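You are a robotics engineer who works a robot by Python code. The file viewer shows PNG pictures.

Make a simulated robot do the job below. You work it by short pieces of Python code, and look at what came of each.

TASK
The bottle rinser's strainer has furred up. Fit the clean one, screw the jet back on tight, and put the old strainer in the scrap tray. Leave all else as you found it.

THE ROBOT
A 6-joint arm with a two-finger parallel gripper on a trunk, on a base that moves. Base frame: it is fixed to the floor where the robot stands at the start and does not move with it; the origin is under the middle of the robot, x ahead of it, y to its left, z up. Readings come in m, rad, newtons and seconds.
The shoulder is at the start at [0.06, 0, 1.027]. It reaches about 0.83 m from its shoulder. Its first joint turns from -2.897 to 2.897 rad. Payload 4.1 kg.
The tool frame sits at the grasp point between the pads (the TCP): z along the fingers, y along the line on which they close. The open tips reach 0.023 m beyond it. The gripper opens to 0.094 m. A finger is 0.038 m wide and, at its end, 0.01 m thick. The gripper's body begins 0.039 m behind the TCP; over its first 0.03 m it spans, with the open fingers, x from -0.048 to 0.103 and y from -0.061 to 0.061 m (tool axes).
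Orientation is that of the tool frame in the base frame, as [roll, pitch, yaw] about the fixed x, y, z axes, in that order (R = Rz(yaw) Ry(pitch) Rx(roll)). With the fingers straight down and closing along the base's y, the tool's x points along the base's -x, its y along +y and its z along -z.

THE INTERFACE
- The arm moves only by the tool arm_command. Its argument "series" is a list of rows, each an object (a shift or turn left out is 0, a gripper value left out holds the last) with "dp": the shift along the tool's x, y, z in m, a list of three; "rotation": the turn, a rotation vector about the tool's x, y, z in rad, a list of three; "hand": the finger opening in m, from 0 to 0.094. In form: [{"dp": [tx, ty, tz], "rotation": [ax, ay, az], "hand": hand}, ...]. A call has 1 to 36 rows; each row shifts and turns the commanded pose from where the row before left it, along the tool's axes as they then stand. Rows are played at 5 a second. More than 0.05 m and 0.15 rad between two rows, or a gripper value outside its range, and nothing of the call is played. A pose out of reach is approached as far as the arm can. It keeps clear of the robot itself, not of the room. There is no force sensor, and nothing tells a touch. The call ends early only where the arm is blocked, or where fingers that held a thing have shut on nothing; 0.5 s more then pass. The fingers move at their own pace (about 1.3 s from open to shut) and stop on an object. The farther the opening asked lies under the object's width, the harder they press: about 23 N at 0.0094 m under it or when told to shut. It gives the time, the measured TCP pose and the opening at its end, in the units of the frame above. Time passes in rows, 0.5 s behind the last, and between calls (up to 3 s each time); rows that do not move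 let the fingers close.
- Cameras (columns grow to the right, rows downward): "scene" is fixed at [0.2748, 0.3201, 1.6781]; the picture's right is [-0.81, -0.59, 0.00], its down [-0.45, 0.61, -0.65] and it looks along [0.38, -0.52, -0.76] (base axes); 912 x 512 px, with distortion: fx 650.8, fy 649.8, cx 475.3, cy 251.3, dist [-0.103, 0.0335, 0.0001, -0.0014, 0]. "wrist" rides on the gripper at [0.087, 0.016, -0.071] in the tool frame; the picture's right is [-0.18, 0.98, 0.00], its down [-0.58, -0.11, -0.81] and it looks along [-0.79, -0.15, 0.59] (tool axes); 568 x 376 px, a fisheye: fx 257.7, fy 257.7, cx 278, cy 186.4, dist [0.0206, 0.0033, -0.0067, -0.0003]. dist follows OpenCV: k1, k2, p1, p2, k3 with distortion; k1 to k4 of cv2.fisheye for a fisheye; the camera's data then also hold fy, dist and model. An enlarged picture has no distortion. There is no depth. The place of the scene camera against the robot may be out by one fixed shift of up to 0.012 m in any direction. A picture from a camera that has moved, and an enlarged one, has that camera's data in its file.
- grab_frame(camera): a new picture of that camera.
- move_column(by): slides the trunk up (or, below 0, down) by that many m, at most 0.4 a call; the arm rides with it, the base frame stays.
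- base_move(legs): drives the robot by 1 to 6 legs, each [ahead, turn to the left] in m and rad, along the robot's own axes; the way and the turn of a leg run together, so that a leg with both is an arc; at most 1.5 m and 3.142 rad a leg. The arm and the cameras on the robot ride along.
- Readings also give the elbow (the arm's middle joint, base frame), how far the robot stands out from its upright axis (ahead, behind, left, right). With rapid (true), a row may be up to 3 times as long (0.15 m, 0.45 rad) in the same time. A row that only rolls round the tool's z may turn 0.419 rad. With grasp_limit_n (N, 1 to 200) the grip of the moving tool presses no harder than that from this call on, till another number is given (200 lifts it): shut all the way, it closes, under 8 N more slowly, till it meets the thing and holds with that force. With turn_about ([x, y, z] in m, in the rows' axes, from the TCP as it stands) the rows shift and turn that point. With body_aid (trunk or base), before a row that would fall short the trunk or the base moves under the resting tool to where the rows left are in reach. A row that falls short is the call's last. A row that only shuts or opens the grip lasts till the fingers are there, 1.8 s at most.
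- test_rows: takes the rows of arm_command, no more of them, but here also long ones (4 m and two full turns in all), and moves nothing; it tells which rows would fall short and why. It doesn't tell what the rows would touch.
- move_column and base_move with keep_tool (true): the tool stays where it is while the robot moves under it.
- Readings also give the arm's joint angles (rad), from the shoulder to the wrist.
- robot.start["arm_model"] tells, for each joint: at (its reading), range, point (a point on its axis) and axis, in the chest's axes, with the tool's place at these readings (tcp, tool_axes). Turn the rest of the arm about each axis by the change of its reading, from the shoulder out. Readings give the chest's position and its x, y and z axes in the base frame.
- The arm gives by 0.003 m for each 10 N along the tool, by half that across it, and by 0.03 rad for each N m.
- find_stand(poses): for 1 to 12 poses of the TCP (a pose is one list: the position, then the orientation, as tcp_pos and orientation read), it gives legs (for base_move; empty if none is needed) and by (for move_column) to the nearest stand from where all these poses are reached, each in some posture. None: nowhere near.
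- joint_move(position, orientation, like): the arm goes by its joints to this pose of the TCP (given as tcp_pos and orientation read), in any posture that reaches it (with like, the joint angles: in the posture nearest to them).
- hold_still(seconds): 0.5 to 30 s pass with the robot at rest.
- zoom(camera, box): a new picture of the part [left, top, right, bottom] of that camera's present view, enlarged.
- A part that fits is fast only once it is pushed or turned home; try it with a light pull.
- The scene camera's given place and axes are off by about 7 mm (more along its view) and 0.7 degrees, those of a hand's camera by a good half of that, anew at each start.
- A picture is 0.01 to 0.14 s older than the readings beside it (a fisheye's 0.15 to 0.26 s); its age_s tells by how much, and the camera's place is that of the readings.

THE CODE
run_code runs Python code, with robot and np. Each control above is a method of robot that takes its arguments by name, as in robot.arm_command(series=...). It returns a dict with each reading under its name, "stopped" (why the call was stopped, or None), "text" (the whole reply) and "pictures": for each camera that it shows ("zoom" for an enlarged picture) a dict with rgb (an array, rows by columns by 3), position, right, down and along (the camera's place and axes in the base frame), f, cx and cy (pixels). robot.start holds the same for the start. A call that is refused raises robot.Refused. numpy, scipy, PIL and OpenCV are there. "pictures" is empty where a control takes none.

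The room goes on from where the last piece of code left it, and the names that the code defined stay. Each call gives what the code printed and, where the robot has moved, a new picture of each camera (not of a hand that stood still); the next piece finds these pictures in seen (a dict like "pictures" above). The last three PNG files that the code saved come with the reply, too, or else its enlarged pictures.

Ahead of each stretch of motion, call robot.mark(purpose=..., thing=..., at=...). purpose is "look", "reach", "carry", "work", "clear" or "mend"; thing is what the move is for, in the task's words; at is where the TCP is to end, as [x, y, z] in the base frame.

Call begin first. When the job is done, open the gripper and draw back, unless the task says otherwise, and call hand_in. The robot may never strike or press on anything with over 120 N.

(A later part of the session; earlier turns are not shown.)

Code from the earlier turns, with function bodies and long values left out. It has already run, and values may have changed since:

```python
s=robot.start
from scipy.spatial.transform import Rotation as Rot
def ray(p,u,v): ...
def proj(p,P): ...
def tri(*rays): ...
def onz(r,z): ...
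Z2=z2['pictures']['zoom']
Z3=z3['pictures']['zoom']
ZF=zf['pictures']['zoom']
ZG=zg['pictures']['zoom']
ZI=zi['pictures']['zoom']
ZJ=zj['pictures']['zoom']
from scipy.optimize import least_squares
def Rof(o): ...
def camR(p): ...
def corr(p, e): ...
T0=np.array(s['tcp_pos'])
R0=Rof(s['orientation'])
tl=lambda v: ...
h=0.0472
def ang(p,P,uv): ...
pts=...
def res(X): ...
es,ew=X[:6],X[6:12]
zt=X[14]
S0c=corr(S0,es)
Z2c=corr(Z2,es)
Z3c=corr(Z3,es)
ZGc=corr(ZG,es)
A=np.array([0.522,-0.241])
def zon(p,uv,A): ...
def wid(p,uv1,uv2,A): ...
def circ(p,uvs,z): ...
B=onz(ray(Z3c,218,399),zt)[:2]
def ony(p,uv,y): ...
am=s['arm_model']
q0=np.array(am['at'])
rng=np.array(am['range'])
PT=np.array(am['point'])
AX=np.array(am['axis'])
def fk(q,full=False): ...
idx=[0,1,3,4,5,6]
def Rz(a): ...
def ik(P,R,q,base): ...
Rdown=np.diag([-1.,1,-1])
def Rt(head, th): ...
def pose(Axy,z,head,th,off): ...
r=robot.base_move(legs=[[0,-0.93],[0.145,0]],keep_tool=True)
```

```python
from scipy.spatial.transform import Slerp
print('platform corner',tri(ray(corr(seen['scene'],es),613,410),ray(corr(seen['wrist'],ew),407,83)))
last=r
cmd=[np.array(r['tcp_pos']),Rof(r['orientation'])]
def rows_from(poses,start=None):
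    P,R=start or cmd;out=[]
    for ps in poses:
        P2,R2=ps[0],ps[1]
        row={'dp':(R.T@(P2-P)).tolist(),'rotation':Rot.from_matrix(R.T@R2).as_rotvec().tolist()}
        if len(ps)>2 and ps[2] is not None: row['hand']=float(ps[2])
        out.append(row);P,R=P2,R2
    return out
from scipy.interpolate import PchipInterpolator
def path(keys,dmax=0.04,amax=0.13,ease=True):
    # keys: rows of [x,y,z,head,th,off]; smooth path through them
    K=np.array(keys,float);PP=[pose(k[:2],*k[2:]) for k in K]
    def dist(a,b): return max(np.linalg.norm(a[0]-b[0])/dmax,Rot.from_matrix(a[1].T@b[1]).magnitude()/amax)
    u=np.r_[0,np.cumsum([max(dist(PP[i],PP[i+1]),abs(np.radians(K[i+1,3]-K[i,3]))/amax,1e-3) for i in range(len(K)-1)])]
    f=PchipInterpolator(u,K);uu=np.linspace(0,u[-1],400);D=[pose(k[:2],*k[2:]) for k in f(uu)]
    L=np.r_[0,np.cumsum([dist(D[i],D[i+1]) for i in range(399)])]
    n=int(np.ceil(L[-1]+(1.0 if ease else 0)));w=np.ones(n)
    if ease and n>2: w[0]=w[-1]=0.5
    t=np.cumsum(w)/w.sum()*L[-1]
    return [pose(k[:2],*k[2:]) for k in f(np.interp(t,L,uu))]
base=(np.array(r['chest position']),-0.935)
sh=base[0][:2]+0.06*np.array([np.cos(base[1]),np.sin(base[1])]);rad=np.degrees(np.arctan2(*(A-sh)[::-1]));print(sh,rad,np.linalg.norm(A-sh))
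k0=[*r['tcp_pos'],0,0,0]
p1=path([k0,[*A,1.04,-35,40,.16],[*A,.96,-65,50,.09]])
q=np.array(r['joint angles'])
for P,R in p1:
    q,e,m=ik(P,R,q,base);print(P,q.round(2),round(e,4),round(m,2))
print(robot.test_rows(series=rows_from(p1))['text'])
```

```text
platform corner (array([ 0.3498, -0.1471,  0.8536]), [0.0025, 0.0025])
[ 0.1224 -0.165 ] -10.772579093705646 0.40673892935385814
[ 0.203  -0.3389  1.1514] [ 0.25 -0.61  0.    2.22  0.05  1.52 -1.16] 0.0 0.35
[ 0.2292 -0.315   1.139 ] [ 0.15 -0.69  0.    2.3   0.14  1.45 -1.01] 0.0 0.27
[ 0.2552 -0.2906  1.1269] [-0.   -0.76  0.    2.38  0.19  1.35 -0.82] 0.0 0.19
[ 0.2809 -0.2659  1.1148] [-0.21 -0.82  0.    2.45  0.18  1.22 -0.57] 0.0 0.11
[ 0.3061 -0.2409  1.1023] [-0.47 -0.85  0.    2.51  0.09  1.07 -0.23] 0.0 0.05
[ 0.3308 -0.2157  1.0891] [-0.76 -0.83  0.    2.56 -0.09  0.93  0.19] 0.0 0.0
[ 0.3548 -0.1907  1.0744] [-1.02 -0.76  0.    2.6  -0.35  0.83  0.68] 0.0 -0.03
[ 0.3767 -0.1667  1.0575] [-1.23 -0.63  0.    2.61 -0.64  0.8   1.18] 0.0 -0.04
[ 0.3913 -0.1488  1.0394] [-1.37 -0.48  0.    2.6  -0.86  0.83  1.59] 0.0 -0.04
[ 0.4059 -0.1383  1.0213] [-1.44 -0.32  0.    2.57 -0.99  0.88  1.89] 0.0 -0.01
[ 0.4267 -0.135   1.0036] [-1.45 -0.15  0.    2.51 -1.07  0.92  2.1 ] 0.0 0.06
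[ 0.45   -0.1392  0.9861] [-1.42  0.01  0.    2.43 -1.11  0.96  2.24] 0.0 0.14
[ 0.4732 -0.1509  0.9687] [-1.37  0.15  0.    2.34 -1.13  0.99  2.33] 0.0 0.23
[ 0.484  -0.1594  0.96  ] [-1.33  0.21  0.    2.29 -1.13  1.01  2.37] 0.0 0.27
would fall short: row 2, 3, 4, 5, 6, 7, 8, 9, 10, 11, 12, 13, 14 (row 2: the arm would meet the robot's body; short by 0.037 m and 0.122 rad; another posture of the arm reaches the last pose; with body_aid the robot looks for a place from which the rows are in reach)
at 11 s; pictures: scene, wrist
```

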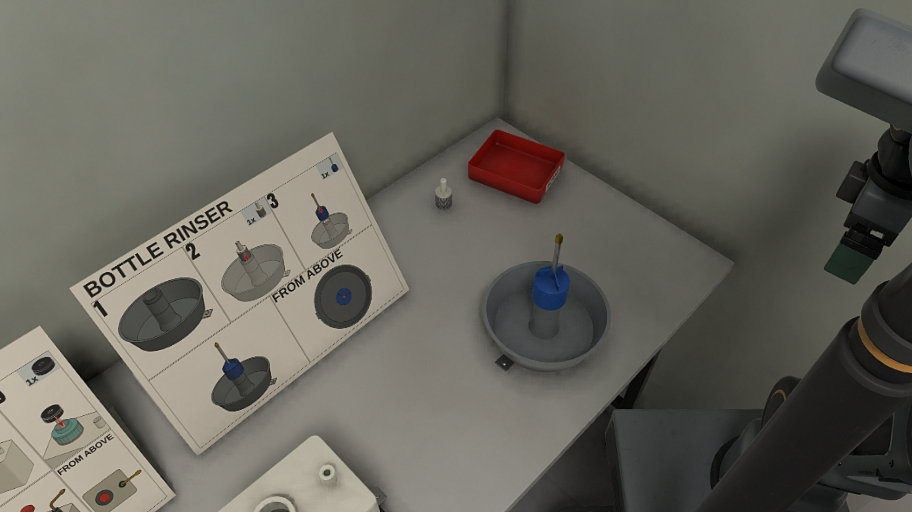

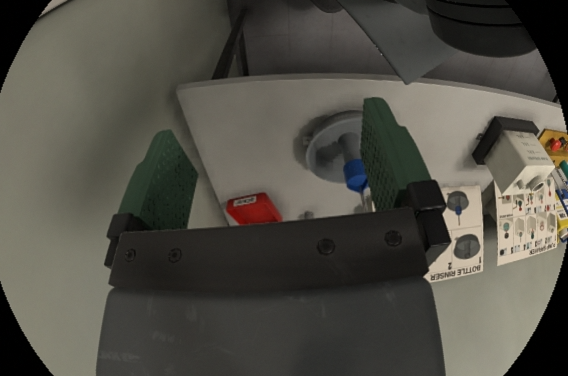

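```python
def boxpts(x,y,z,st=0.006):
    g=[np.linspace(a,b,max(2,int((b-a)/st)+1)) for a,b in (x,y,z)];return np.array(np.meshgrid(*g)).reshape(3,-1).T
def grip_pts(op):
    return np.vstack([boxpts((-.019,.019),(op/2,op/2+.013),(-.04,.023)),boxpts((-.019,.019),(-op/2-.013,-op/2),(-.04,.023)),
      boxpts((-.027,.027),(-.055,.055),(-.14,-.039)),boxpts((-.048,-.027),(-.04,.04),(-.1,-.055)),boxpts((.075,.108),(-.005,.04),(-.1,-.055))])
GP=grip_pts(.094)
def d_cyl(P,A,r,z0,z1):
    dr=np.linalg.norm(P[:,:2]-A,axis=1)-r;dz=np.maximum(z0-P[:,2],P[:,2]-z1)
    return (np.hypot(np.maximum(dr,0),np.maximum(dz,0))+np.minimum(np.maximum(dr,dz),0)).min()
def clear(P,R,G=None):
    W=P+(GP if G is None else G)@R.T
    return np.array([d_cyl(W,A,.0055,.93,1.035),d_cyl(W,A,.027,.889,.942),d_cyl(W,A,.102,.8,.855),W[:,2].min()-.80])
def fkw(q):
    p,R=fk(q);return base[0]+Rz(base[1])@p,Rz(base[1])@R
qa=np.array(r['joint angles'])
Pe,Re=pose(A,.95,-72,50,.085)
qe,e,m=ik(Pe,Re,np.array([-1.3,.2,0,2.3,2,-1,-.8]),base);print(qe,e,m)
qm=np.array([-.62,-.27,0,2.25,.5,-.3,-.55])
f=PchipInterpolator([0,.55,1],[qa,qm,qe])
def resample(D,dmax=.04,amax=.13):
    L=np.r_[0,np.cumsum([max(np.linalg.norm(a[0]-b[0])/dmax,Rot.from_matrix(a[1].T@b[1]).magnitude()/amax) for a,b in zip(D,D[1:])])]
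    n=int(np.ceil(L[-1]+1));w=np.ones(n);w[0]=w[-1]=.5
    return np.interp(np.cumsum(w)/w.sum()*L[-1],L,np.linspace(0,1,len(D)))
for nm,f in (('lin',lambda u:qa+(qe-qa)*u),('via',f)):
    us=resample([fkw(f(u)) for u in np.linspace(0,1,200)])
    print(nm,len(us))
    for u in us:
        P,R=fkw(f(u));print(P,R[:,2].round(2),f(u).round(2),clear(P,R).round(3))
    p1=[fkw(f(u)) for u in us[:-1]]+[(Pe,Re)]
    sweep=[pose(A,.92,hd,50,.008) for hd in (-110,-145,-100,-60,-30,0,30,75,125)]
    print(robot.test_rows(series=rows_from(p1+sweep))['text'])
    if nm=='lin': p1lin=p1
```

```text
[-1.3184  0.3046  0.      2.2012  2.0777 -1.0636 -0.7445] 1.3443353801016334e-10 0.3644006057931084
lin 20
[ 0.2076 -0.3548  1.1537] [ 0.05 -0.02 -1.  ] [ 0.25 -0.56  0.    2.18  0.04  1.49 -1.21] [0.31  0.332 0.339 0.329]
[ 0.2441 -0.3636  1.1479] [ 0.16 -0.04 -0.99] [ 0.18 -0.53  0.    2.18  0.13  1.38 -1.19] [0.275 0.301 0.316 0.319]
[ 0.2814 -0.3687  1.1437] [ 0.27 -0.05 -0.96] [ 0.12 -0.49  0.    2.18  0.22  1.27 -1.17] [0.241 0.271 0.296 0.312]
[ 0.3192 -0.3704  1.1409] [ 0.37 -0.06 -0.93] [ 0.05 -0.45  0.    2.18  0.31  1.16 -1.15] [0.206 0.244 0.281 0.307]
[ 0.3571 -0.369   1.1392] [ 0.47 -0.06 -0.88] [-0.03 -0.41  0.    2.18  0.4   1.04 -1.12] [0.174 0.222 0.264 0.305]
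[ 0.3948 -0.3648  1.1382] [ 0.56 -0.06 -0.82] [-0.1  -0.37  0.    2.19  0.5   0.92 -1.1 ] [0.145 0.201 0.253 0.304]
[ 0.4321 -0.3579  1.1373] [ 0.65 -0.06 -0.76] [-0.18 -0.33  0.    2.19  0.6   0.79 -1.08] [0.12  0.18  0.249 0.304]
[ 0.4688 -0.3484  1.1356] [ 0.72 -0.06 -0.69] [-0.27 -0.28  0.    2.19  0.72  0.65 -1.05] [0.093 0.168 0.25  0.296]
[ 0.5034 -0.3366  1.1318] [ 0.77 -0.08 -0.63] [-0.36 -0.23  0.    2.19  0.84  0.49 -1.03] [0.077 0.164 0.231 0.283]
[ 0.5333 -0.3233  1.1248] [ 0.81 -0.11 -0.58] [-0.46 -0.17  0.    2.19  0.96  0.34 -1.  ] [0.076 0.144 0.214 0.269]
[ 0.5576 -0.3086  1.1136] [ 0.82 -0.16 -0.55] [-0.55 -0.12  0.    2.19  1.09  0.18 -0.97] [0.053 0.12  0.199 0.254]
[ 0.5754 -0.2927  1.098 ] [ 0.82 -0.22 -0.54] [-0.65 -0.06  0.    2.19  1.21  0.02 -0.94] [0.029 0.097 0.184 0.239]
[ 0.586  -0.2757  1.0785] [ 0.79 -0.28 -0.54] [-0.75 -0.01  0.    2.19  1.34 -0.14 -0.91] [0.017 0.08  0.167 0.222]
[ 0.5891 -0.2578  1.0561] [ 0.74 -0.36 -0.57] [-0.85  0.04  0.    2.19  1.47 -0.29 -0.88] [0.017 0.069 0.148 0.203]
[ 0.5847 -0.2393  1.0326] [ 0.68 -0.43 -0.6 ] [-0.94  0.09  0.    2.2   1.59 -0.45 -0.86] [-0.003  0.051  0.128  0.183]
[ 0.5734 -0.2206  1.0095] [ 0.59 -0.5  -0.63] [-1.03  0.14  0.    2.2   1.7  -0.59 -0.83] [-0.005  0.024  0.109  0.164]
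[ 0.5563 -0.2023  0.9884] [ 0.5  -0.57 -0.65] [-1.12  0.19  0.    2.2   1.82 -0.74 -0.8 ] [-0.004  0.006  0.093  0.144]
[ 0.5345 -0.1847  0.9702] [ 0.4  -0.64 -0.66] [-1.2   0.24  0.    2.2   1.92 -0.87 -0.78] [0.014 0.007 0.079 0.126]
[ 0.5093 -0.1681  0.9558] [ 0.29 -0.7  -0.65] [-1.28  0.28  0.    2.2   2.03 -1.   -0.76] [0.049 0.03  0.069 0.11 ]
[ 0.4957 -0.1602  0.95  ] [ 0.24 -0.73 -0.64] [-1.32  0.3   0.    2.2   2.08 -1.06 -0.74] [0.067 0.046 0.066 0.103]
every row is in reach
via 23
[ 0.2    -0.3585  1.1555] [ 0.02 -0.06 -1.  ] [ 0.26 -0.58  0.    2.18  0.    1.47 -1.18] [0.317 0.337 0.343 0.329]
[ 0.2228 -0.3762  1.1539] [ 0.09 -0.17 -0.98] [ 0.2  -0.57  0.    2.19  0.01  1.33 -1.11] [0.296 0.317 0.326 0.319]
[ 0.2489 -0.391   1.1546] [ 0.16 -0.27 -0.95] [ 0.14 -0.56  0.    2.2   0.02  1.18 -1.04] [0.274 0.298 0.312 0.314]
[ 0.2774 -0.4024  1.1575] [ 0.25 -0.35 -0.9 ] [ 0.08 -0.55  0.    2.21  0.03  1.04 -0.97] [0.253 0.281 0.302 0.311]
[ 0.3076 -0.4098  1.1622] [ 0.35 -0.41 -0.84] [ 0.01 -0.53  0.    2.22  0.05  0.89 -0.91] [0.232 0.266 0.295 0.312]
[ 0.3386 -0.4132  1.1682] [ 0.44 -0.45 -0.77] [-0.05 -0.51  0.    2.22  0.08  0.75 -0.85] [0.213 0.255 0.287 0.316]
[ 0.3695 -0.4127  1.1754] [ 0.54 -0.48 -0.7 ] [-0.12 -0.49  0.    2.23  0.11  0.61 -0.79] [0.198 0.246 0.283 0.323]
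[ 0.3998 -0.4085  1.1831] [ 0.62 -0.49 -0.61] [-0.18 -0.47  0.    2.23  0.15  0.47 -0.73] [0.186 0.235 0.284 0.327]
[ 0.4291 -0.4008  1.191 ] [ 0.7  -0.49 -0.52] [-0.25 -0.44  0.    2.24  0.2   0.33 -0.68] [0.171 0.229 0.289 0.322]
[ 0.4572 -0.3899  1.1986] [ 0.76 -0.48 -0.43] [-0.32 -0.41  0.    2.24  0.25  0.19 -0.64] [0.161 0.229 0.274 0.318]
[ 0.4842 -0.3755  1.2053] [ 0.82 -0.47 -0.34] [-0.4  -0.37  0.    2.25  0.31  0.05 -0.6 ] [0.156 0.207 0.263 0.316]
[ 0.5106 -0.3571  1.2102] [ 0.86 -0.45 -0.24] [-0.49 -0.33  0.    2.25  0.39 -0.11 -0.57] [0.12  0.185 0.258 0.313]
[ 0.5374 -0.3319  1.2112] [ 0.89 -0.44 -0.15] [-0.6  -0.28  0.    2.25  0.48 -0.28 -0.55] [0.086 0.169 0.255 0.31 ]
[ 0.5614 -0.3029  1.2025] [ 0.89 -0.45 -0.09] [-0.73 -0.21  0.    2.25  0.63 -0.45 -0.55] [0.065 0.158 0.245 0.3  ]
[ 0.5756 -0.2812  1.1813] [ 0.87 -0.49 -0.1 ] [-0.84 -0.14  0.    2.25  0.81 -0.59 -0.56] [0.044 0.137 0.224 0.279]
[ 0.5814 -0.2644  1.1527] [ 0.82 -0.55 -0.15] [-0.93 -0.07  0.    2.24  1.   -0.7  -0.57] [0.033 0.113 0.2   0.255]
[ 0.5805 -0.2495  1.1203] [ 0.76 -0.6  -0.22] [-1.   -0.    0.    2.24  1.18 -0.79 -0.59] [0.048 0.093 0.174 0.229]
[ 0.574  -0.2348  1.0865] [ 0.69 -0.65 -0.31] [-1.07  0.06  0.    2.23  1.36 -0.86 -0.61] [0.025 0.083 0.148 0.203]
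[ 0.5627 -0.2197  1.0531] [ 0.61 -0.69 -0.4 ] [-1.13  0.12  0.    2.22  1.53 -0.92 -0.63] [-0.003  0.071  0.123  0.178]
[ 0.5474 -0.2037  1.021 ] [ 0.51 -0.71 -0.48] [-1.19  0.17  0.    2.22  1.69 -0.97 -0.66] [-0.002  0.04   0.103  0.154]
[ 0.5288 -0.1869  0.9909] [ 0.41 -0.73 -0.55] [-1.24  0.23  0.    2.21  1.85 -1.01 -0.69] [0.02  0.02  0.094 0.132]
[ 0.5073 -0.1693  0.963 ] [ 0.29 -0.73 -0.62] [-1.29  0.28  0.    2.2   2.   -1.05 -0.73] [0.05  0.035 0.076 0.112]
[ 0.4957 -0.1602  0.95  ] [ 0.24 -0.73 -0.64] [-1.32  0.3   0.    2.2   2.08 -1.06 -0.74] [0.067 0.046 0.066 0.103]
every row is in reach
at 11 s; pictures: scene, wrist
```

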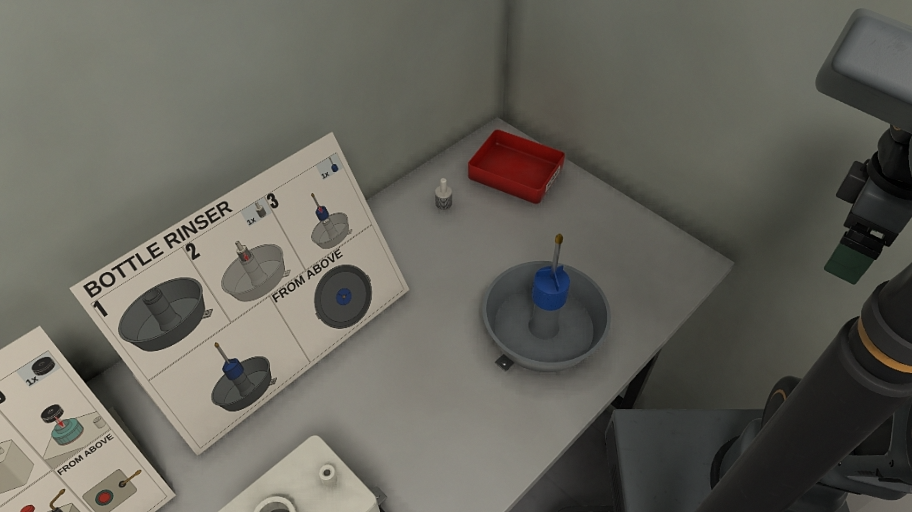

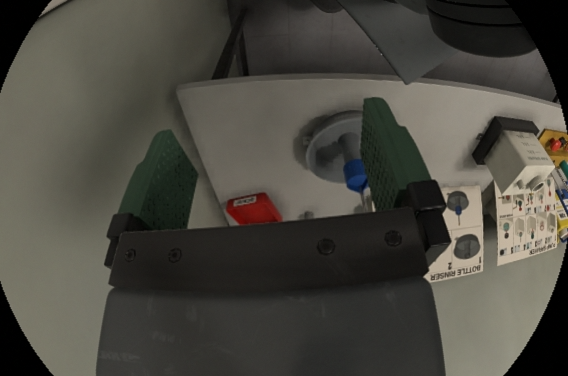

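```python
from scipy.optimize import minimize
GC=GP[::7]
Pe,Re=pose(A,.95,-80,50,.085)
qe,e,m=ik(Pe,Re,qe,base)
def bez(x):
    c1=np.zeros(7);c2=np.zeros(7);c1[idx]=x[:6];c2[idx]=x[6:]
    return lambda u:(1-u)**3*qa+3*u*(1-u)**2*c1+3*u*u*(1-u)*c2+u**3*qe
def cost(x):
    f=bez(x);Q=np.array([f(u) for u in np.linspace(0,1,22)]);D=[fkw(q) for q in Q];rr=[]
    for a,b in zip(D,D[1:]): rr+= [*((a[0]-b[0])/.04),*(Rot.from_matrix(a[1].T@b[1]).as_rotvec()/.13)]
    rr+=list(np.diff(Q,axis=0).ravel()/.4)
    for P,R in D: rr.append(max(0,.045-clear(P,R,GC)[:2].min())*400)
    rr+=list(np.maximum(0,-.585-Q[:,1])*200)+list(np.maximum(0,Q[:,3]-2.5)*200)
    return np.array(rr)
x0=np.r_[(qa+(qe-qa)/3)[idx],(qa+(qe-qa)*2/3)[idx]];x0[6]-=.4;x0[7]-=.3;x0[8]+=.2
so=least_squares(cost,x0,max_nfev=40);f=bez(so.x)
us=resample([fkw(f(u)) for u in np.linspace(0,1,200)],.035,.11)
for u in us:
    P,R=fkw(f(u));print(P,R[:,2].round(2),f(u).round(2),clear(P,R).round(3))
p1=[fkw(f(u)) for u in us[:-1]]+[(Pe,Re)]
print(robot.test_rows(series=rows_from(p1+sweep))['text'])
```

```text
[ 0.2012 -0.348   1.144 ] [ 0.05  0.02 -1.  ] [ 0.27 -0.58  0.    2.22  0.05  1.5  -1.19] [0.31  0.33  0.335 0.319]
[ 0.2265 -0.345   1.1206] [ 0.15  0.04 -0.99] [ 0.24 -0.56  0.    2.28  0.15  1.4  -1.15] [0.277 0.295 0.302 0.292]
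[ 0.2539 -0.341   1.1026] [ 0.25  0.05 -0.97] [ 0.2  -0.55  0.    2.34  0.26  1.3  -1.11] [0.244 0.262 0.273 0.272]
[ 0.2825 -0.3363  1.09  ] [ 0.35  0.05 -0.93] [ 0.14 -0.54  0.    2.39  0.37  1.18 -1.09] [0.211 0.231 0.25  0.257]
[ 0.3117 -0.3309  1.0825] [ 0.45  0.04 -0.89] [ 0.07 -0.53  0.    2.43  0.48  1.06 -1.07] [0.179 0.203 0.232 0.248]
[ 0.3411 -0.3249  1.0796] [ 0.54  0.02 -0.84] [-0.01 -0.52  0.    2.46  0.59  0.94 -1.07] [0.148 0.181 0.215 0.244]
[ 0.3703 -0.3178  1.0807] [ 0.63 -0.01 -0.78] [-0.1  -0.51  0.    2.48  0.7   0.8  -1.07] [0.12  0.164 0.206 0.245]
[ 0.3991 -0.3095  1.0855] [ 0.71 -0.04 -0.71] [-0.2  -0.49  0.    2.49  0.82  0.66 -1.07] [0.096 0.147 0.207 0.249]
[ 0.4274 -0.2992  1.0933] [ 0.77 -0.08 -0.63] [-0.31 -0.48  0.    2.5   0.95  0.5  -1.08] [0.079 0.138 0.207 0.245]
[ 0.4548 -0.2859  1.1034] [ 0.82 -0.12 -0.56] [-0.45 -0.46  0.    2.5   1.09  0.31 -1.1 ] [0.062 0.141 0.202 0.245]
[ 0.4809 -0.268   1.1139] [ 0.85 -0.19 -0.49] [-0.61 -0.42  0.    2.48  1.25  0.1  -1.12] [0.062 0.148 0.196 0.248]
[ 0.503  -0.2438  1.1208] [ 0.85 -0.26 -0.45] [-0.79 -0.38  0.    2.44  1.43 -0.14 -1.15] [0.068 0.14  0.196 0.251]
[ 0.5167 -0.2163  1.119 ] [ 0.82 -0.34 -0.46] [-0.97 -0.31  0.    2.4   1.6  -0.38 -1.16] [0.05  0.138 0.196 0.25 ]
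[ 0.5222 -0.1913  1.1094] [ 0.76 -0.41 -0.5 ] [-1.11 -0.24  0.    2.35  1.73 -0.57 -1.15] [0.038 0.128 0.194 0.245]
[ 0.523  -0.1706  1.0949] [ 0.69 -0.47 -0.55] [-1.2  -0.17  0.    2.3   1.84 -0.72 -1.13] [0.038 0.114 0.191 0.236]
[ 0.5214 -0.1547  1.0774] [ 0.62 -0.52 -0.59] [-1.28 -0.09  0.    2.25  1.93 -0.84 -1.1 ] [0.043 0.102 0.184 0.224]
[ 0.519  -0.1439  1.0575] [ 0.53 -0.58 -0.62] [-1.32 -0.01  0.    2.21  2.   -0.94 -1.05] [0.047 0.092 0.166 0.208]
[ 0.5165 -0.1384  1.0358] [ 0.44 -0.62 -0.64] [-1.34  0.08  0.    2.18  2.06 -1.01 -0.99] [0.055 0.084 0.147 0.188]
[ 0.5142 -0.138   1.0125] [ 0.35 -0.67 -0.65] [-1.35  0.16  0.    2.15  2.1  -1.07 -0.93] [0.062 0.074 0.125 0.166]
[ 0.5119 -0.1425  0.9882] [ 0.27 -0.71 -0.65] [-1.34  0.25  0.    2.12  2.14 -1.11 -0.86] [0.065 0.062 0.102 0.142]
[ 0.509  -0.1514  0.9629] [ 0.18 -0.74 -0.65] [-1.32  0.33  0.    2.1   2.17 -1.14 -0.78] [0.067 0.049 0.078 0.116]
[ 0.5072 -0.1573  0.95  ] [ 0.13 -0.75 -0.64] [-1.31  0.38  0.    2.09  2.18 -1.15 -0.74] [0.067 0.046 0.066 0.103]
every row is in reach
at 11 s; pictures: scene, wrist
```

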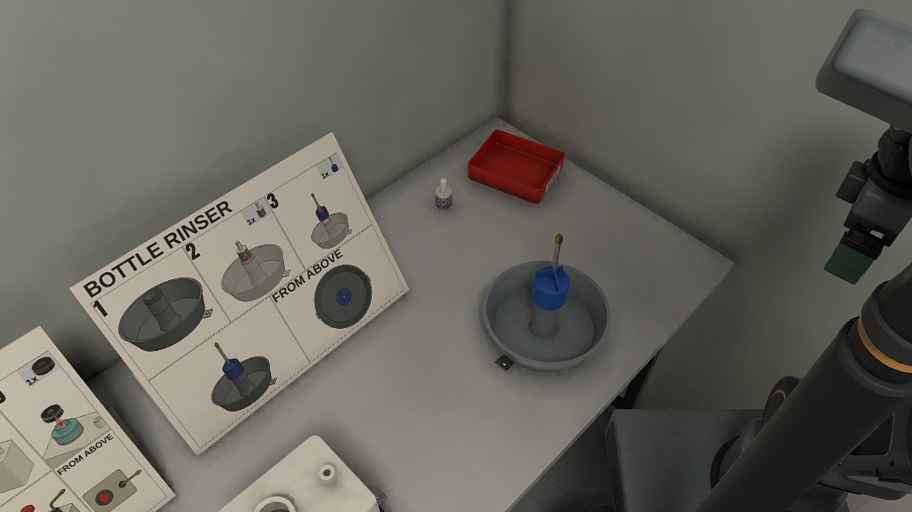

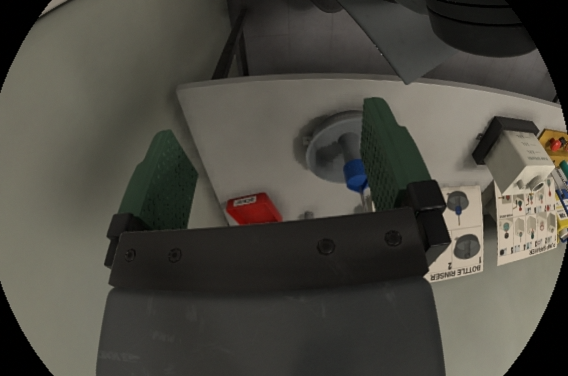

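```python
log=[]
def go(poses,**kw):
    global last,cmd
    for i in range(0,len(poses),36):
        ch=poses[i:i+36]
        last=robot.arm_command(series=rows_from(ch),**kw);log.append(last)
        P,R=np.array(last['tcp_pos']),Rof(last['orientation'])
        print('t',last['t'],'stopped',last['stopped'],'tcp',P,'err',P-ch[-1][0],'rot err',Rot.from_matrix(R@ch[-1][1].T).as_rotvec(),'open',last['opening'],'q',last['joint angles'],'chest',last['chest position'])
        if last['stopped']:
            print(last['text']);cmd=[P,R];return False
        cmd=[ch[-1][0].copy(),ch[-1][1].copy()]
    return True
robot.mark(purpose='reach',thing='jet',at=pose(A,.92,-145,50,.008)[0].tolist())
go(p1)
V1=last
print(last['text'])
print(proj(corr(V1['pictures']['wrist'],ew),[[*A,.93],[*A,.889],[*B,.8]]))
```

```text
t 16.2 stopped None tcp [ 0.5058 -0.1571  0.9502] err [-0.0014  0.0002  0.0002] rot err [ 0.0018 -0.0007  0.0009] open 0.0944 q [-1.309, 0.374, 0.0, 2.089, 2.178, -1.152, -0.738] chest [0.0876, -0.1158, 1.0264]
t: 16.2
tcp_pos: [0.5058, -0.1571, 0.9502]
orientation: [3.14, 0.871, 1.745]
opening: 0.0944
joint angles: [-1.309, 0.374, 0.0, 2.089, 2.178, -1.152, -0.738]
elbow: [0.2607, -0.1114, 1.302]
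joints allow a turn about the tool's z of: [3.665, -2.269]
trunk travel left (down, up): [-0.457, 0.133]
robot x, y, heading: [0.0868, -0.114, -0.935]
stands out: [0.333, 0.262, 0.435, 0.268]
chest position: [0.0876, -0.1158, 1.0264]
chest axes: [[0.5935, -0.8048, 0.0], [0.8048, 0.5935, -0.0001], [0.0001, 0.0001, 1.0]]
Traceback (most recent call last):
  File "code14", line 18, in <module>
    print(proj(corr(V1['pictures']['wrist'],ew),[[*A,.93],[*A,.889],[*B,.8]]))
                    ~~~~~~~~~~~~~~^^^^^^^^^
KeyError: 'wrist'
at 16 s; pictures: scene, wrist
```

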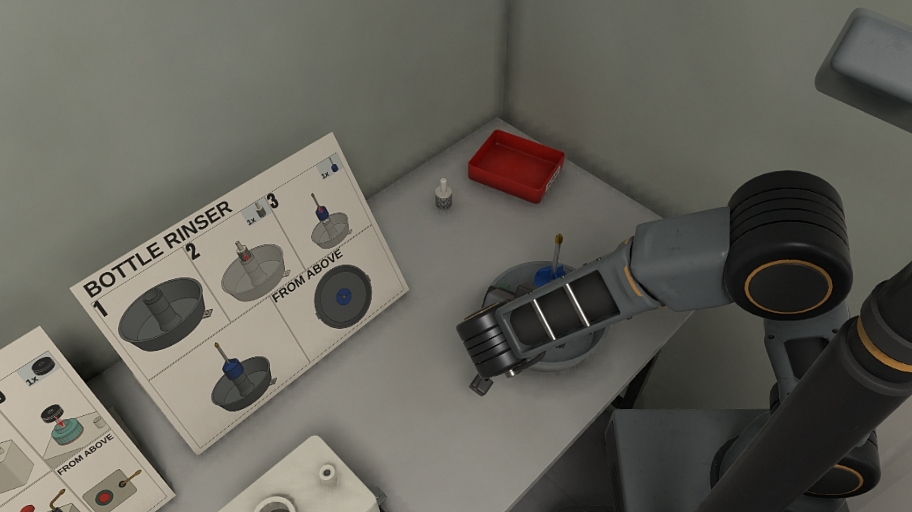

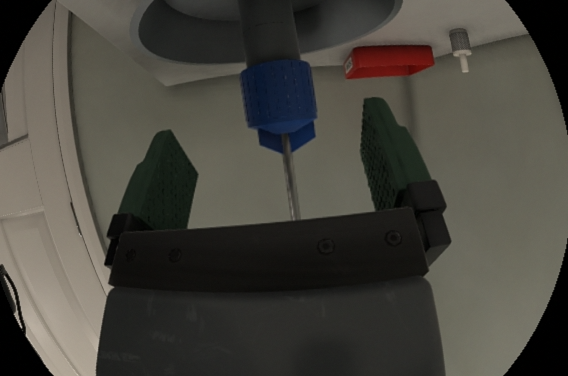

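```python
def zm(cam,box): return robot.zoom(camera=cam,box=box)['pictures']['zoom']
W1=seen['wrist'];S1=seen['scene']
V1a=zm('wrist',[215,35,345,165]);V1b=zm('wrist',[335,0,495,110]);V1c=zm('scene',[430,280,570,410])
print(proj(corr(V1a,ew),[[*A,.93],[*A,.889]]),proj(corr(V1b,ew),[[*B,.8],[*B,.8668],[.683,-.4758,.8432]]))
print(V1a['f'],V1b['f'],V1a['position'],W1['position'])
```

```text
[[285.0964 427.3858]
 [255.0752 212.1932]] [[335.4469 261.799 ]
 [328.8283 376.5743]
 [ 47.6306 414.4579]]
957.5 463.1 [ 0.5038 -0.0442  0.9304] [ 0.5038 -0.0442  0.9304]
at 16 s; pictures: 027_zoom.png, 028_zoom.png, 029_zoom.png
```

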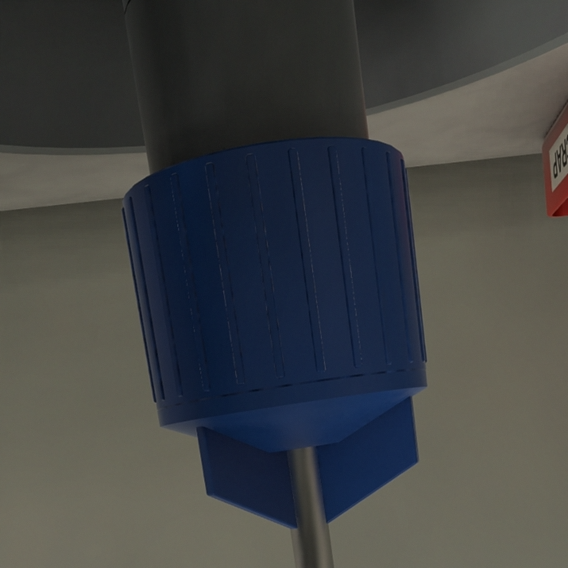

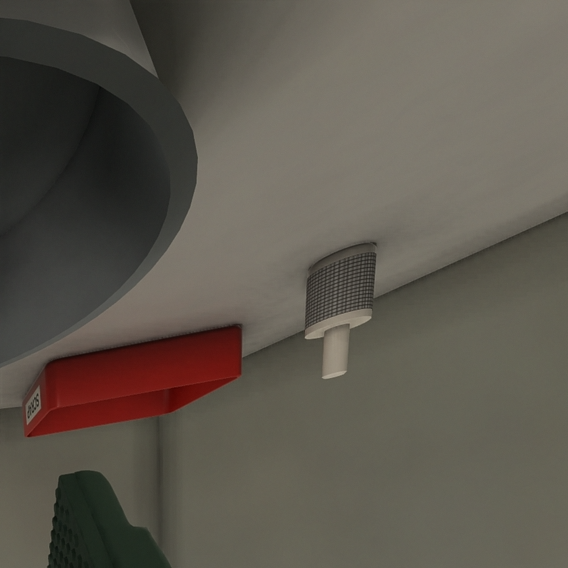

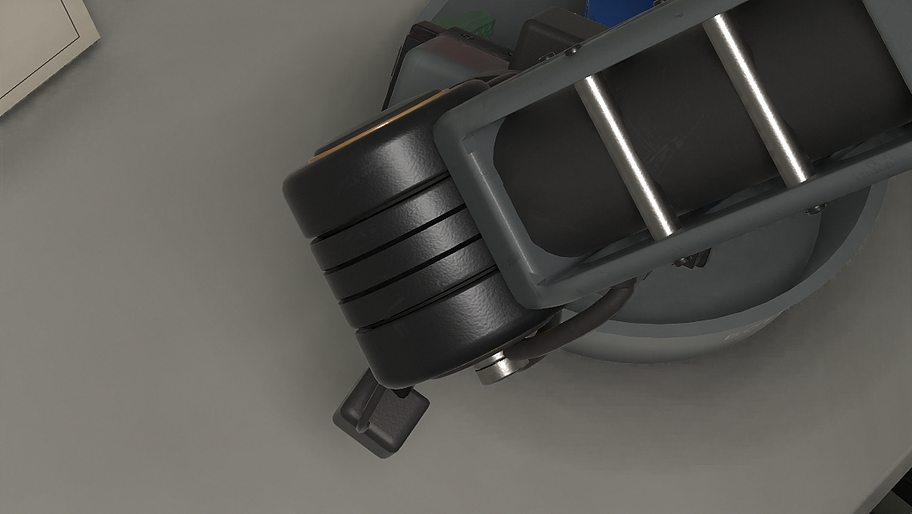

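```python
pts2={k:([*v[0]],[*v[1]]) for k,v in pts.items() if k not in('captop',)}
pts2['str'][1].append((V1b,(342,260)))
pts2['strtop']=([(Z3,(216,283))],[(V1b,(334,375))])
pts2['tr1'][1].append((V1b,(47,409)));pts2['tr2'][1].append((V1b,(24,436)))
pts2['tr3']=([(Z3,(329,203))],[(V1b,(242,375))])
pts2['tip']=([(Z2,(485,44))],[])
# silhouettes: (kind, cam, uv, radius index) 0 cap 1 post 2 tube
sil=[('w',V1a,(160,420),0),('w',V1a,(427,382),0),('w',V1a,(124,199),0),('w',V1a,(403,157),0),
     ('w',V1a,(149,170),1),('w',V1a,(368,135),1),('w',V1a,(125,20),1),('w',V1a,(354,10),1),
     ('w',V1a,(287,454),2),('w',V1a,(318,449),2),('w',V1a,(301,560),2),('w',V1a,(333,560),2),
     ('s',Z2,(403,186),0),('s',Z2,(518,197),0),('s',Z2,(401,288),1),('s',Z2,(484,294),1),('s',Z2,(466,120),2),('s',Z2,(481,122),2),
     ('w',ZF,(305,297),1),('w',ZF,(390,490),2),('w',ZF,(408,486),2)]
def BA(verbose=True):
    names=list(pts2)
    X0=np.concatenate([es,ew,A,[.027,.021,.0035]]+[tri(*[ray(p,*uv) for l in pts2[n] for p,uv in l])[0] if n!='tip' else [*A,1.033] for n in names])
    def res(X,show=False):
        es,ew,A,rad=X[:6],X[6:12],X[12:14],X[14:17];r=[es[:3]/0.009,es[3:]/0.009,ew[:3]/0.003,ew[3:]/0.005]
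        P=dict(zip(names,X[17:].reshape(-1,3)))
        for n in names:
            k=3 if n.startswith('tr') or n=='postbase' else 1
            for p,uv in pts2[n][0]: r.append(ang(corr(p,es),P[n],uv)/0.0007/k)
            for p,uv in pts2[n][1]: r.append(ang(corr(p,ew),P[n],uv)/0.002/k)
        for p,v,uv in [(ZI,[.019,-h,.023],(364,69)),(ZI,[-.019,-h,.023],(498,266)),(ZJ,[.019,h,.023],(100,111)),(ZJ,[-.019,h,.023],(79,310))]:
            r.append(ang(corr(p,ew),tl(v),uv)/0.012)
        for v,uv in [([-.019,h+.01,.023],(438,409)),([.019,h+.01,.023],(553,464))]:
            r.append(ang(corr(ZG,es),tl(v),uv)/0.002)
        rs=[]
        for kd,p,uv,i in sil:
            o,d=ray(corr(p,es if kd=='s' else ew),*uv);d2=d[:2]/np.linalg.norm(d[:2]);w=A-o[:2]
            rs.append((abs(w[0]*d2[1]-w[1]*d2[0])-rad[i])/0.001)
        if show:print('sil',np.round(rs,2))
        r.append(rs)
        r.append([(P['foot'][2])/0.003,(P['corner'][2]-P['str'][2])/0.002,*((A-P['postbase'][:2])/0.001),*((A-P['tip'][:2])/0.0003)])
        return np.concatenate(r)
    sol=least_squares(res,X0);X=sol.x;sd=np.sqrt(np.diag(np.linalg.inv(sol.jac.T@sol.jac)));res(X,True)
    print(sol.cost,'es',X[:6],'ew',X[6:12],'A',X[12:14],sd[12:14],'rad',X[14:17])
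    if verbose:
        for n,P,e in zip(names,X[17:].reshape(-1,3),sd[17:].reshape(-1,3)):print(n,P,e)
    return X[:6],X[6:12],X[12:14],dict(zip(names,X[17:].reshape(-1,3)))
es,ew,A,PP=BA()
p=corr(V1a,ew)
for n,uv in dict(bot=(124,198),bot2=(403,155),top=(161,426),top2=(427,386),fin=(208,494),fintop=(297,529)).items():print(n,zon(p,uv,A))
```

```text
sil [ 0.17 -0.22 -0.07 -0.18  0.33 -0.18  0.27 -0.12 -0.61  0.2  -0.41  0.22
  0.16  0.14  0.31 -0.83 -0.64  0.66  0.23  0.31  0.28]
11.053355231437386 es [ 0.0053 -0.0039 -0.0171  0.007   0.0077 -0.0141] ew [ 0.0051 -0.0008 -0.0012  0.0051 -0.0009  0.0027] A [ 0.5244 -0.2416] [0.0007 0.0018] rad [0.0269 0.0209 0.0034]
corner [ 0.3183 -0.5729  0.7995] [0.0013 0.0026 0.0023]
postbase [ 0.5245 -0.2412  0.8042] [0.0012 0.002  0.0037]
tr1 [ 0.6854 -0.4773  0.8393] [0.0029 0.0043 0.0032]
tr2 [ 0.7059 -0.5993  0.8381] [0.0034 0.0052 0.0038]
lab1 [ 0.6894 -0.5036  0.8314] [0.0019 0.0028 0.0026]
lab2 [ 0.6989 -0.5723  0.8325] [0.0021 0.003  0.0028]
lab3 [ 0.6891 -0.5038  0.8114] [0.0019 0.0028 0.0027]
str [ 0.8324 -0.3643  0.8005] [0.0019 0.0028 0.0018]
foot [ 0.3794 -0.5156  0.0005] [0.0031 0.0042 0.0029]
strtop [ 0.8316 -0.3645  0.8669] [0.0021 0.0029 0.0018]
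tr3 [ 0.8437 -0.4567  0.8383] [0.0048 0.0063 0.0045]
tip [ 0.5244 -0.2416  1.0301] [0.0008 0.0018 0.002 ]
bot [ 0.4977 -0.24    0.8834]
bot2 [ 0.5506 -0.2359  0.8839]
top [ 0.4974 -0.24    0.9259]
top2 [ 0.5504 -0.236   0.926 ]
fin [ 0.5045 -0.2411  0.9406]
fintop [ 0.5215 -0.2417  0.9505]
at 16 s; pictures: none, as the robot has not moved
```

```python
A0=np.array([0.522,-0.241])
ZG_=0.917;OFF=0.009
p2=path([[*A0,.95,-80,50,.085],[*A,.925,-112,50,.035],[*A,ZG_,-145,50,OFF+.003]])
for P,R in p2: print(clear(P,R).round(3))
print(robot.test_rows(series=rows_from(p2))['text'])
robot.mark(purpose='reach',thing='jet',at=p2[-1][0].tolist())
go(p2)
```

```text
[0.061 0.04  0.062 0.099]
[0.052 0.031 0.055 0.092]
[0.046 0.025 0.049 0.086]
[0.043 0.022 0.044 0.081]
[0.04  0.02  0.04  0.077]
[0.034 0.02  0.038 0.075]
[0.028 0.02  0.035 0.073]
[0.023 0.016 0.03  0.071]
[0.019 0.012 0.027 0.07 ]
[0.018 0.011 0.026 0.07 ]
every row is in reach
t 18.6 stopped None tcp [ 0.5345 -0.2331  0.9173] err [0.0003 0.0016 0.0003] rot err [ 0.0013 -0.0036 -0.0036] open 0.0944 q [-0.951, 0.775, 0.0, 1.508, 2.702, -1.628, -0.435] chest [0.0877, -0.1158, 1.0264]
at 19 s; pictures: scene, wrist
```

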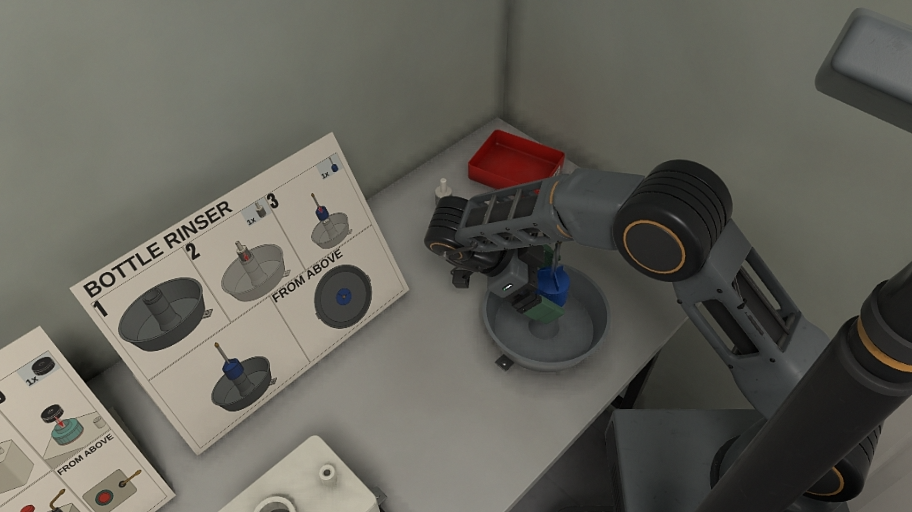

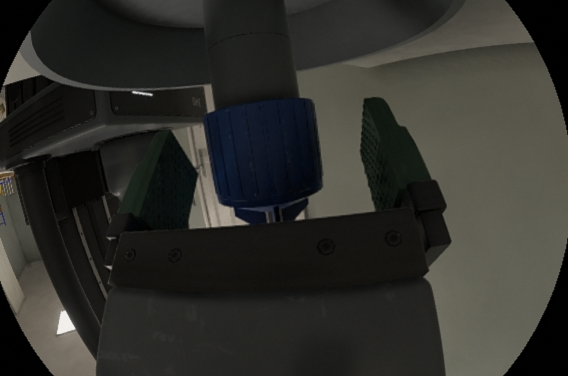

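```python
V2=last;W2=seen['wrist']
V2a=zm('wrist',[175,55,355,235]);V2b=zm('scene',[440,220,610,350])
print(proj(corr(V2a,ew),[[*A,.926],[*A,.8836]]))
```

```text
[[323.2563 432.0229]
 [286.6004 189.4245]]
at 19 s; pictures: 033_zoom.png, 034_zoom.png
```

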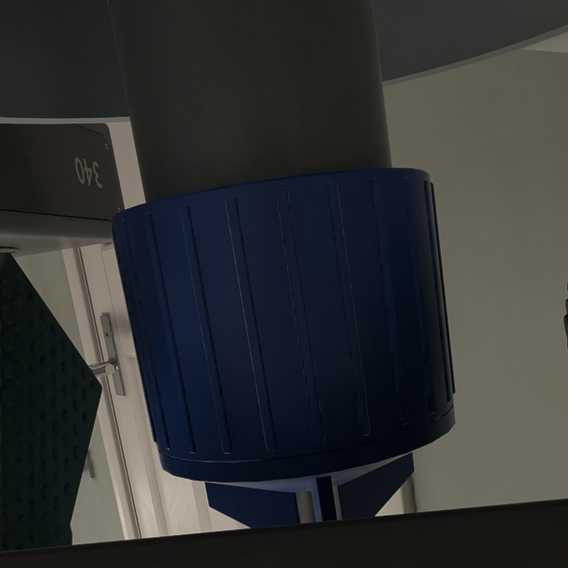

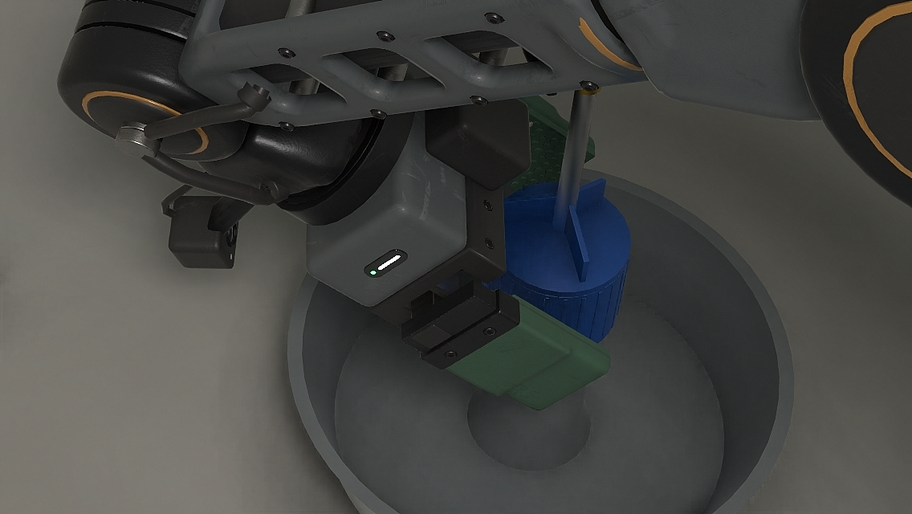

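```python
sil+=[('w',V2a,(112,222),0),('w',V2a,(429,176),0),('w',V2a,(161,465),0),('w',V2a,(455,420),0),
      ('w',V2a,(145,198),1),('w',V2a,(391,163),1),('w',V2a,(111,20),1),('w',V2a,(373,10),1)]
es,ew,A,PP=BA()
T2,R2=np.array(V2['tcp_pos']),Rof(V2['orientation'])
print(proj(corr(V2b,es),[T2+R2@np.array([.019,-.0572,.023]),T2+R2@np.array([-.019,-.0572,.023])]),'obs (539,412),(612,369)',V2b['f'])
p=corr(V2a,ew)
for n,uv in dict(bot=(112,217),bot2=(428,173),top=(162,469),top2=(455,423)).items():print(n,zon(p,uv,A))
print('axis in tool',R2.T@(np.array([*A,T2[2]])-T2))
```

```text
sil [ 0.19 -0.    0.   -0.01  0.35 -0.07  0.33 -0.04 -0.74  0.29 -0.57  0.34
  0.42  0.49  0.42 -0.51 -0.65  0.68  0.48  0.56  0.07 -0.18 -0.37 -0.12
 -0.42 -0.12 -0.35 -0.15 -0.33]
12.779375739005905 es [ 0.004  -0.0048 -0.0201  0.005   0.0069 -0.0156] ew [ 0.005  -0.0004 -0.0027  0.0058  0.0032  0.0023] A [ 0.5248 -0.2388] [0.0006 0.0006] rad [0.0266 0.0208 0.0034]
corner [ 0.3188 -0.5717  0.799 ] [0.0013 0.0023 0.0023]
postbase [ 0.5248 -0.2385  0.8042] [0.0011 0.0011 0.0037]
tr1 [ 0.6864 -0.4746  0.8391] [0.0028 0.004  0.0032]
tr2 [ 0.7073 -0.5968  0.8378] [0.0033 0.005  0.0038]
lab1 [ 0.6903 -0.501   0.8311] [0.0018 0.0023 0.0026]
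lab2 [ 0.6999 -0.5698  0.8321] [0.002  0.0026 0.0028]
lab3 [ 0.69   -0.5012  0.8111] [0.0019 0.0023 0.0027]
str [ 0.8331 -0.3612  0.8002] [0.0019 0.0021 0.0018]
foot [ 0.3787 -0.5119  0.0005] [0.0031 0.0034 0.0029]
strtop [ 0.8327 -0.3617  0.8665] [0.002  0.0024 0.0017]
tr3 [ 0.8448 -0.4538  0.8379] [0.0048 0.006  0.0045]
tip [ 0.5248 -0.2388  1.0312] [0.0007 0.0007 0.0019]
[[541.1187 415.6312]
 [614.6051 373.8802]] obs (539,412),(612,369) 2550.4
bot [ 0.5192 -0.2131  0.8845]
bot2 [ 0.5404 -0.2598  0.8848]
top [ 0.5192 -0.2129  0.9268]
top2 [ 0.5404 -0.2599  0.9267]
axis in tool [-0.0072 -0.0008  0.0085]
at 19 s; pictures: none, as the robot has not moved
```

```python
def grab(): return robot.grab_frame(camera='wrist')['pictures']['wrist']
def arc(h0,h1,z0,z1,step=6.,hand=None,off=None,Ax=None):
    n=int(np.ceil(abs(h1-h0)/step))+1;w=np.ones(n);w[0]=w[-1]=.5;t=np.cumsum(w)/w.sum()
    return [(*pose(A if Ax is None else Ax,z0+(z1-z0)*u,h0+(h1-h0)*u,50,OFF if off is None else off),hand) for u in t]
g=pose(A,ZG_,-145,50,OFF)
robot.mark(purpose='reach',thing='jet',at=g[0].tolist())
go([(*g,0.07),(*g,0.0)])
G1=last;G1a=zm('wrist',[175,55,355,235])
p3=arc(-145,-55,ZG_,ZG_+.001)
robot.mark(purpose='work',thing='jet',at=p3[-1][0].tolist())
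go(p3)
G2=last;G2a=zm('wrist',[175,55,355,235])
```

```text
t 20.6 stopped None tcp [ 0.5325 -0.2323  0.9165] err [ 0.0003  0.0013 -0.0005] rot err [ 0.0013 -0.0036 -0.0036] open 0.0528 q [-0.955, 0.77, 0.0, 1.52, 2.704, -1.625, -0.431] chest [0.0878, -0.1158, 1.0264]
t 24.1 stopped None tcp [ 0.517  -0.2295  0.9179] err [-0.0027  0.0019 -0.0001] rot err [-0.0005 -0.0016 -0.0004] open 0.0528 q [-1.08, 0.314, 0.0, 2.339, 1.569, -0.754, -0.658] chest [0.0875, -0.1155, 1.0263]
at 24 s; pictures: scene, wrist, 036_zoom.png, 038_zoom.png
```

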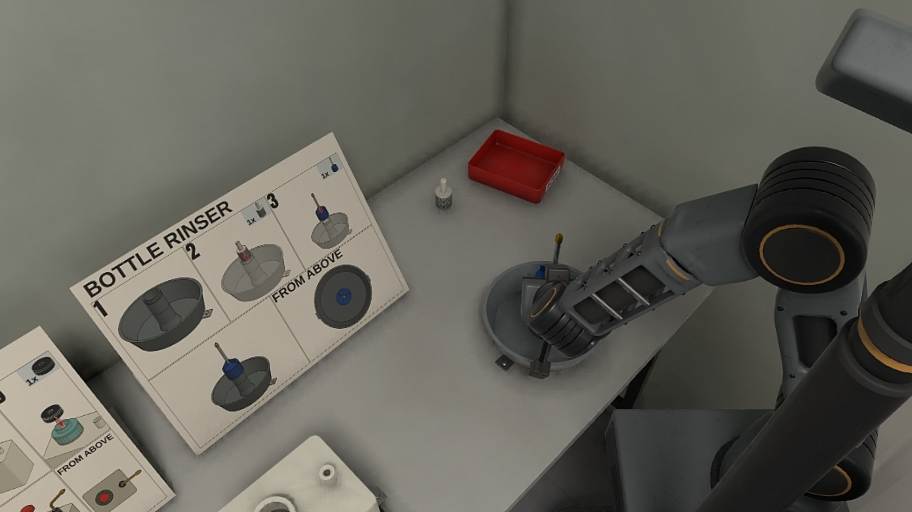

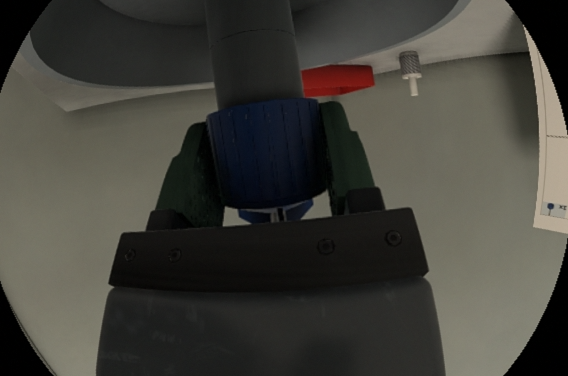

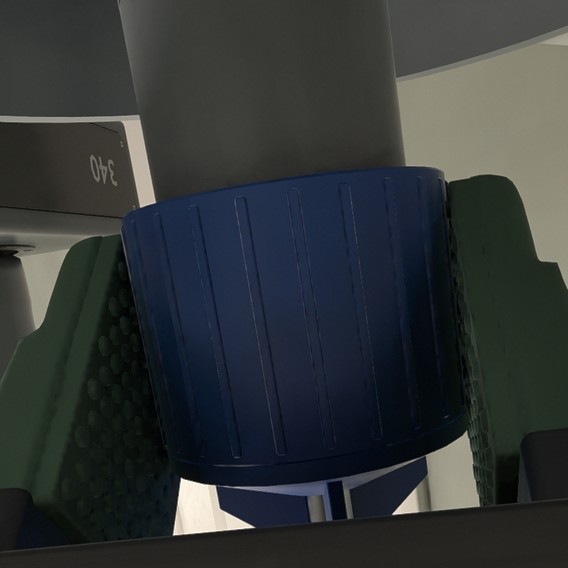

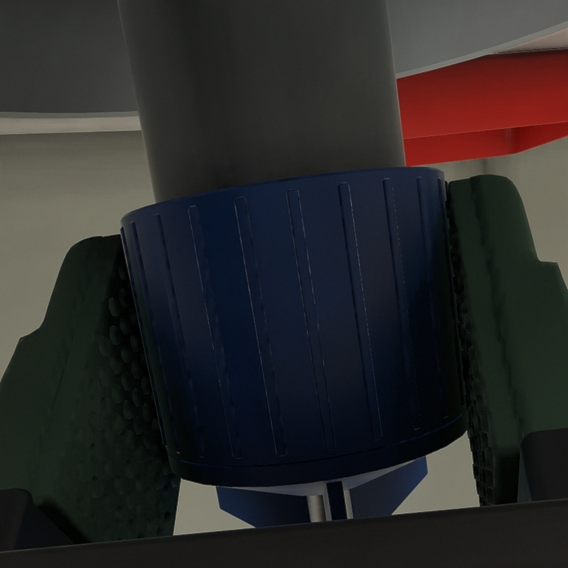

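```python
WG2=seen['wrist'];G2b=zm('wrist',[380,35,450,105])
Acam=A.copy()
A=np.array([0.5242,-0.2396]);OFF=0.0107
p4=arc(-55,122,ZG_+.001,ZG_+.003,step=5.5)
print(robot.test_rows(series=rows_from(p4))['text'])
robot.mark(purpose='work',thing='jet',at=p4[-1][0].tolist())
go(p4)
G3=last;G3a=zm('wrist',[175,55,355,235]);G3b=zm('scene',[470,210,650,350])
```

```text
every row is in reach
t 31.2 stopped None tcp [ 0.5296 -0.2476  0.9182] err [-0.0003  0.0011 -0.0018] rot err [-0.0043  0.      0.003 ] open 0.0528 q [-0.545, 0.757, 0.0, 1.534, -2.681, -1.613, 0.454] chest [0.0878, -0.1157, 1.0264]
at 31 s; pictures: scene, wrist, 040_zoom.png, 043_zoom.png, 044_zoom.png
```

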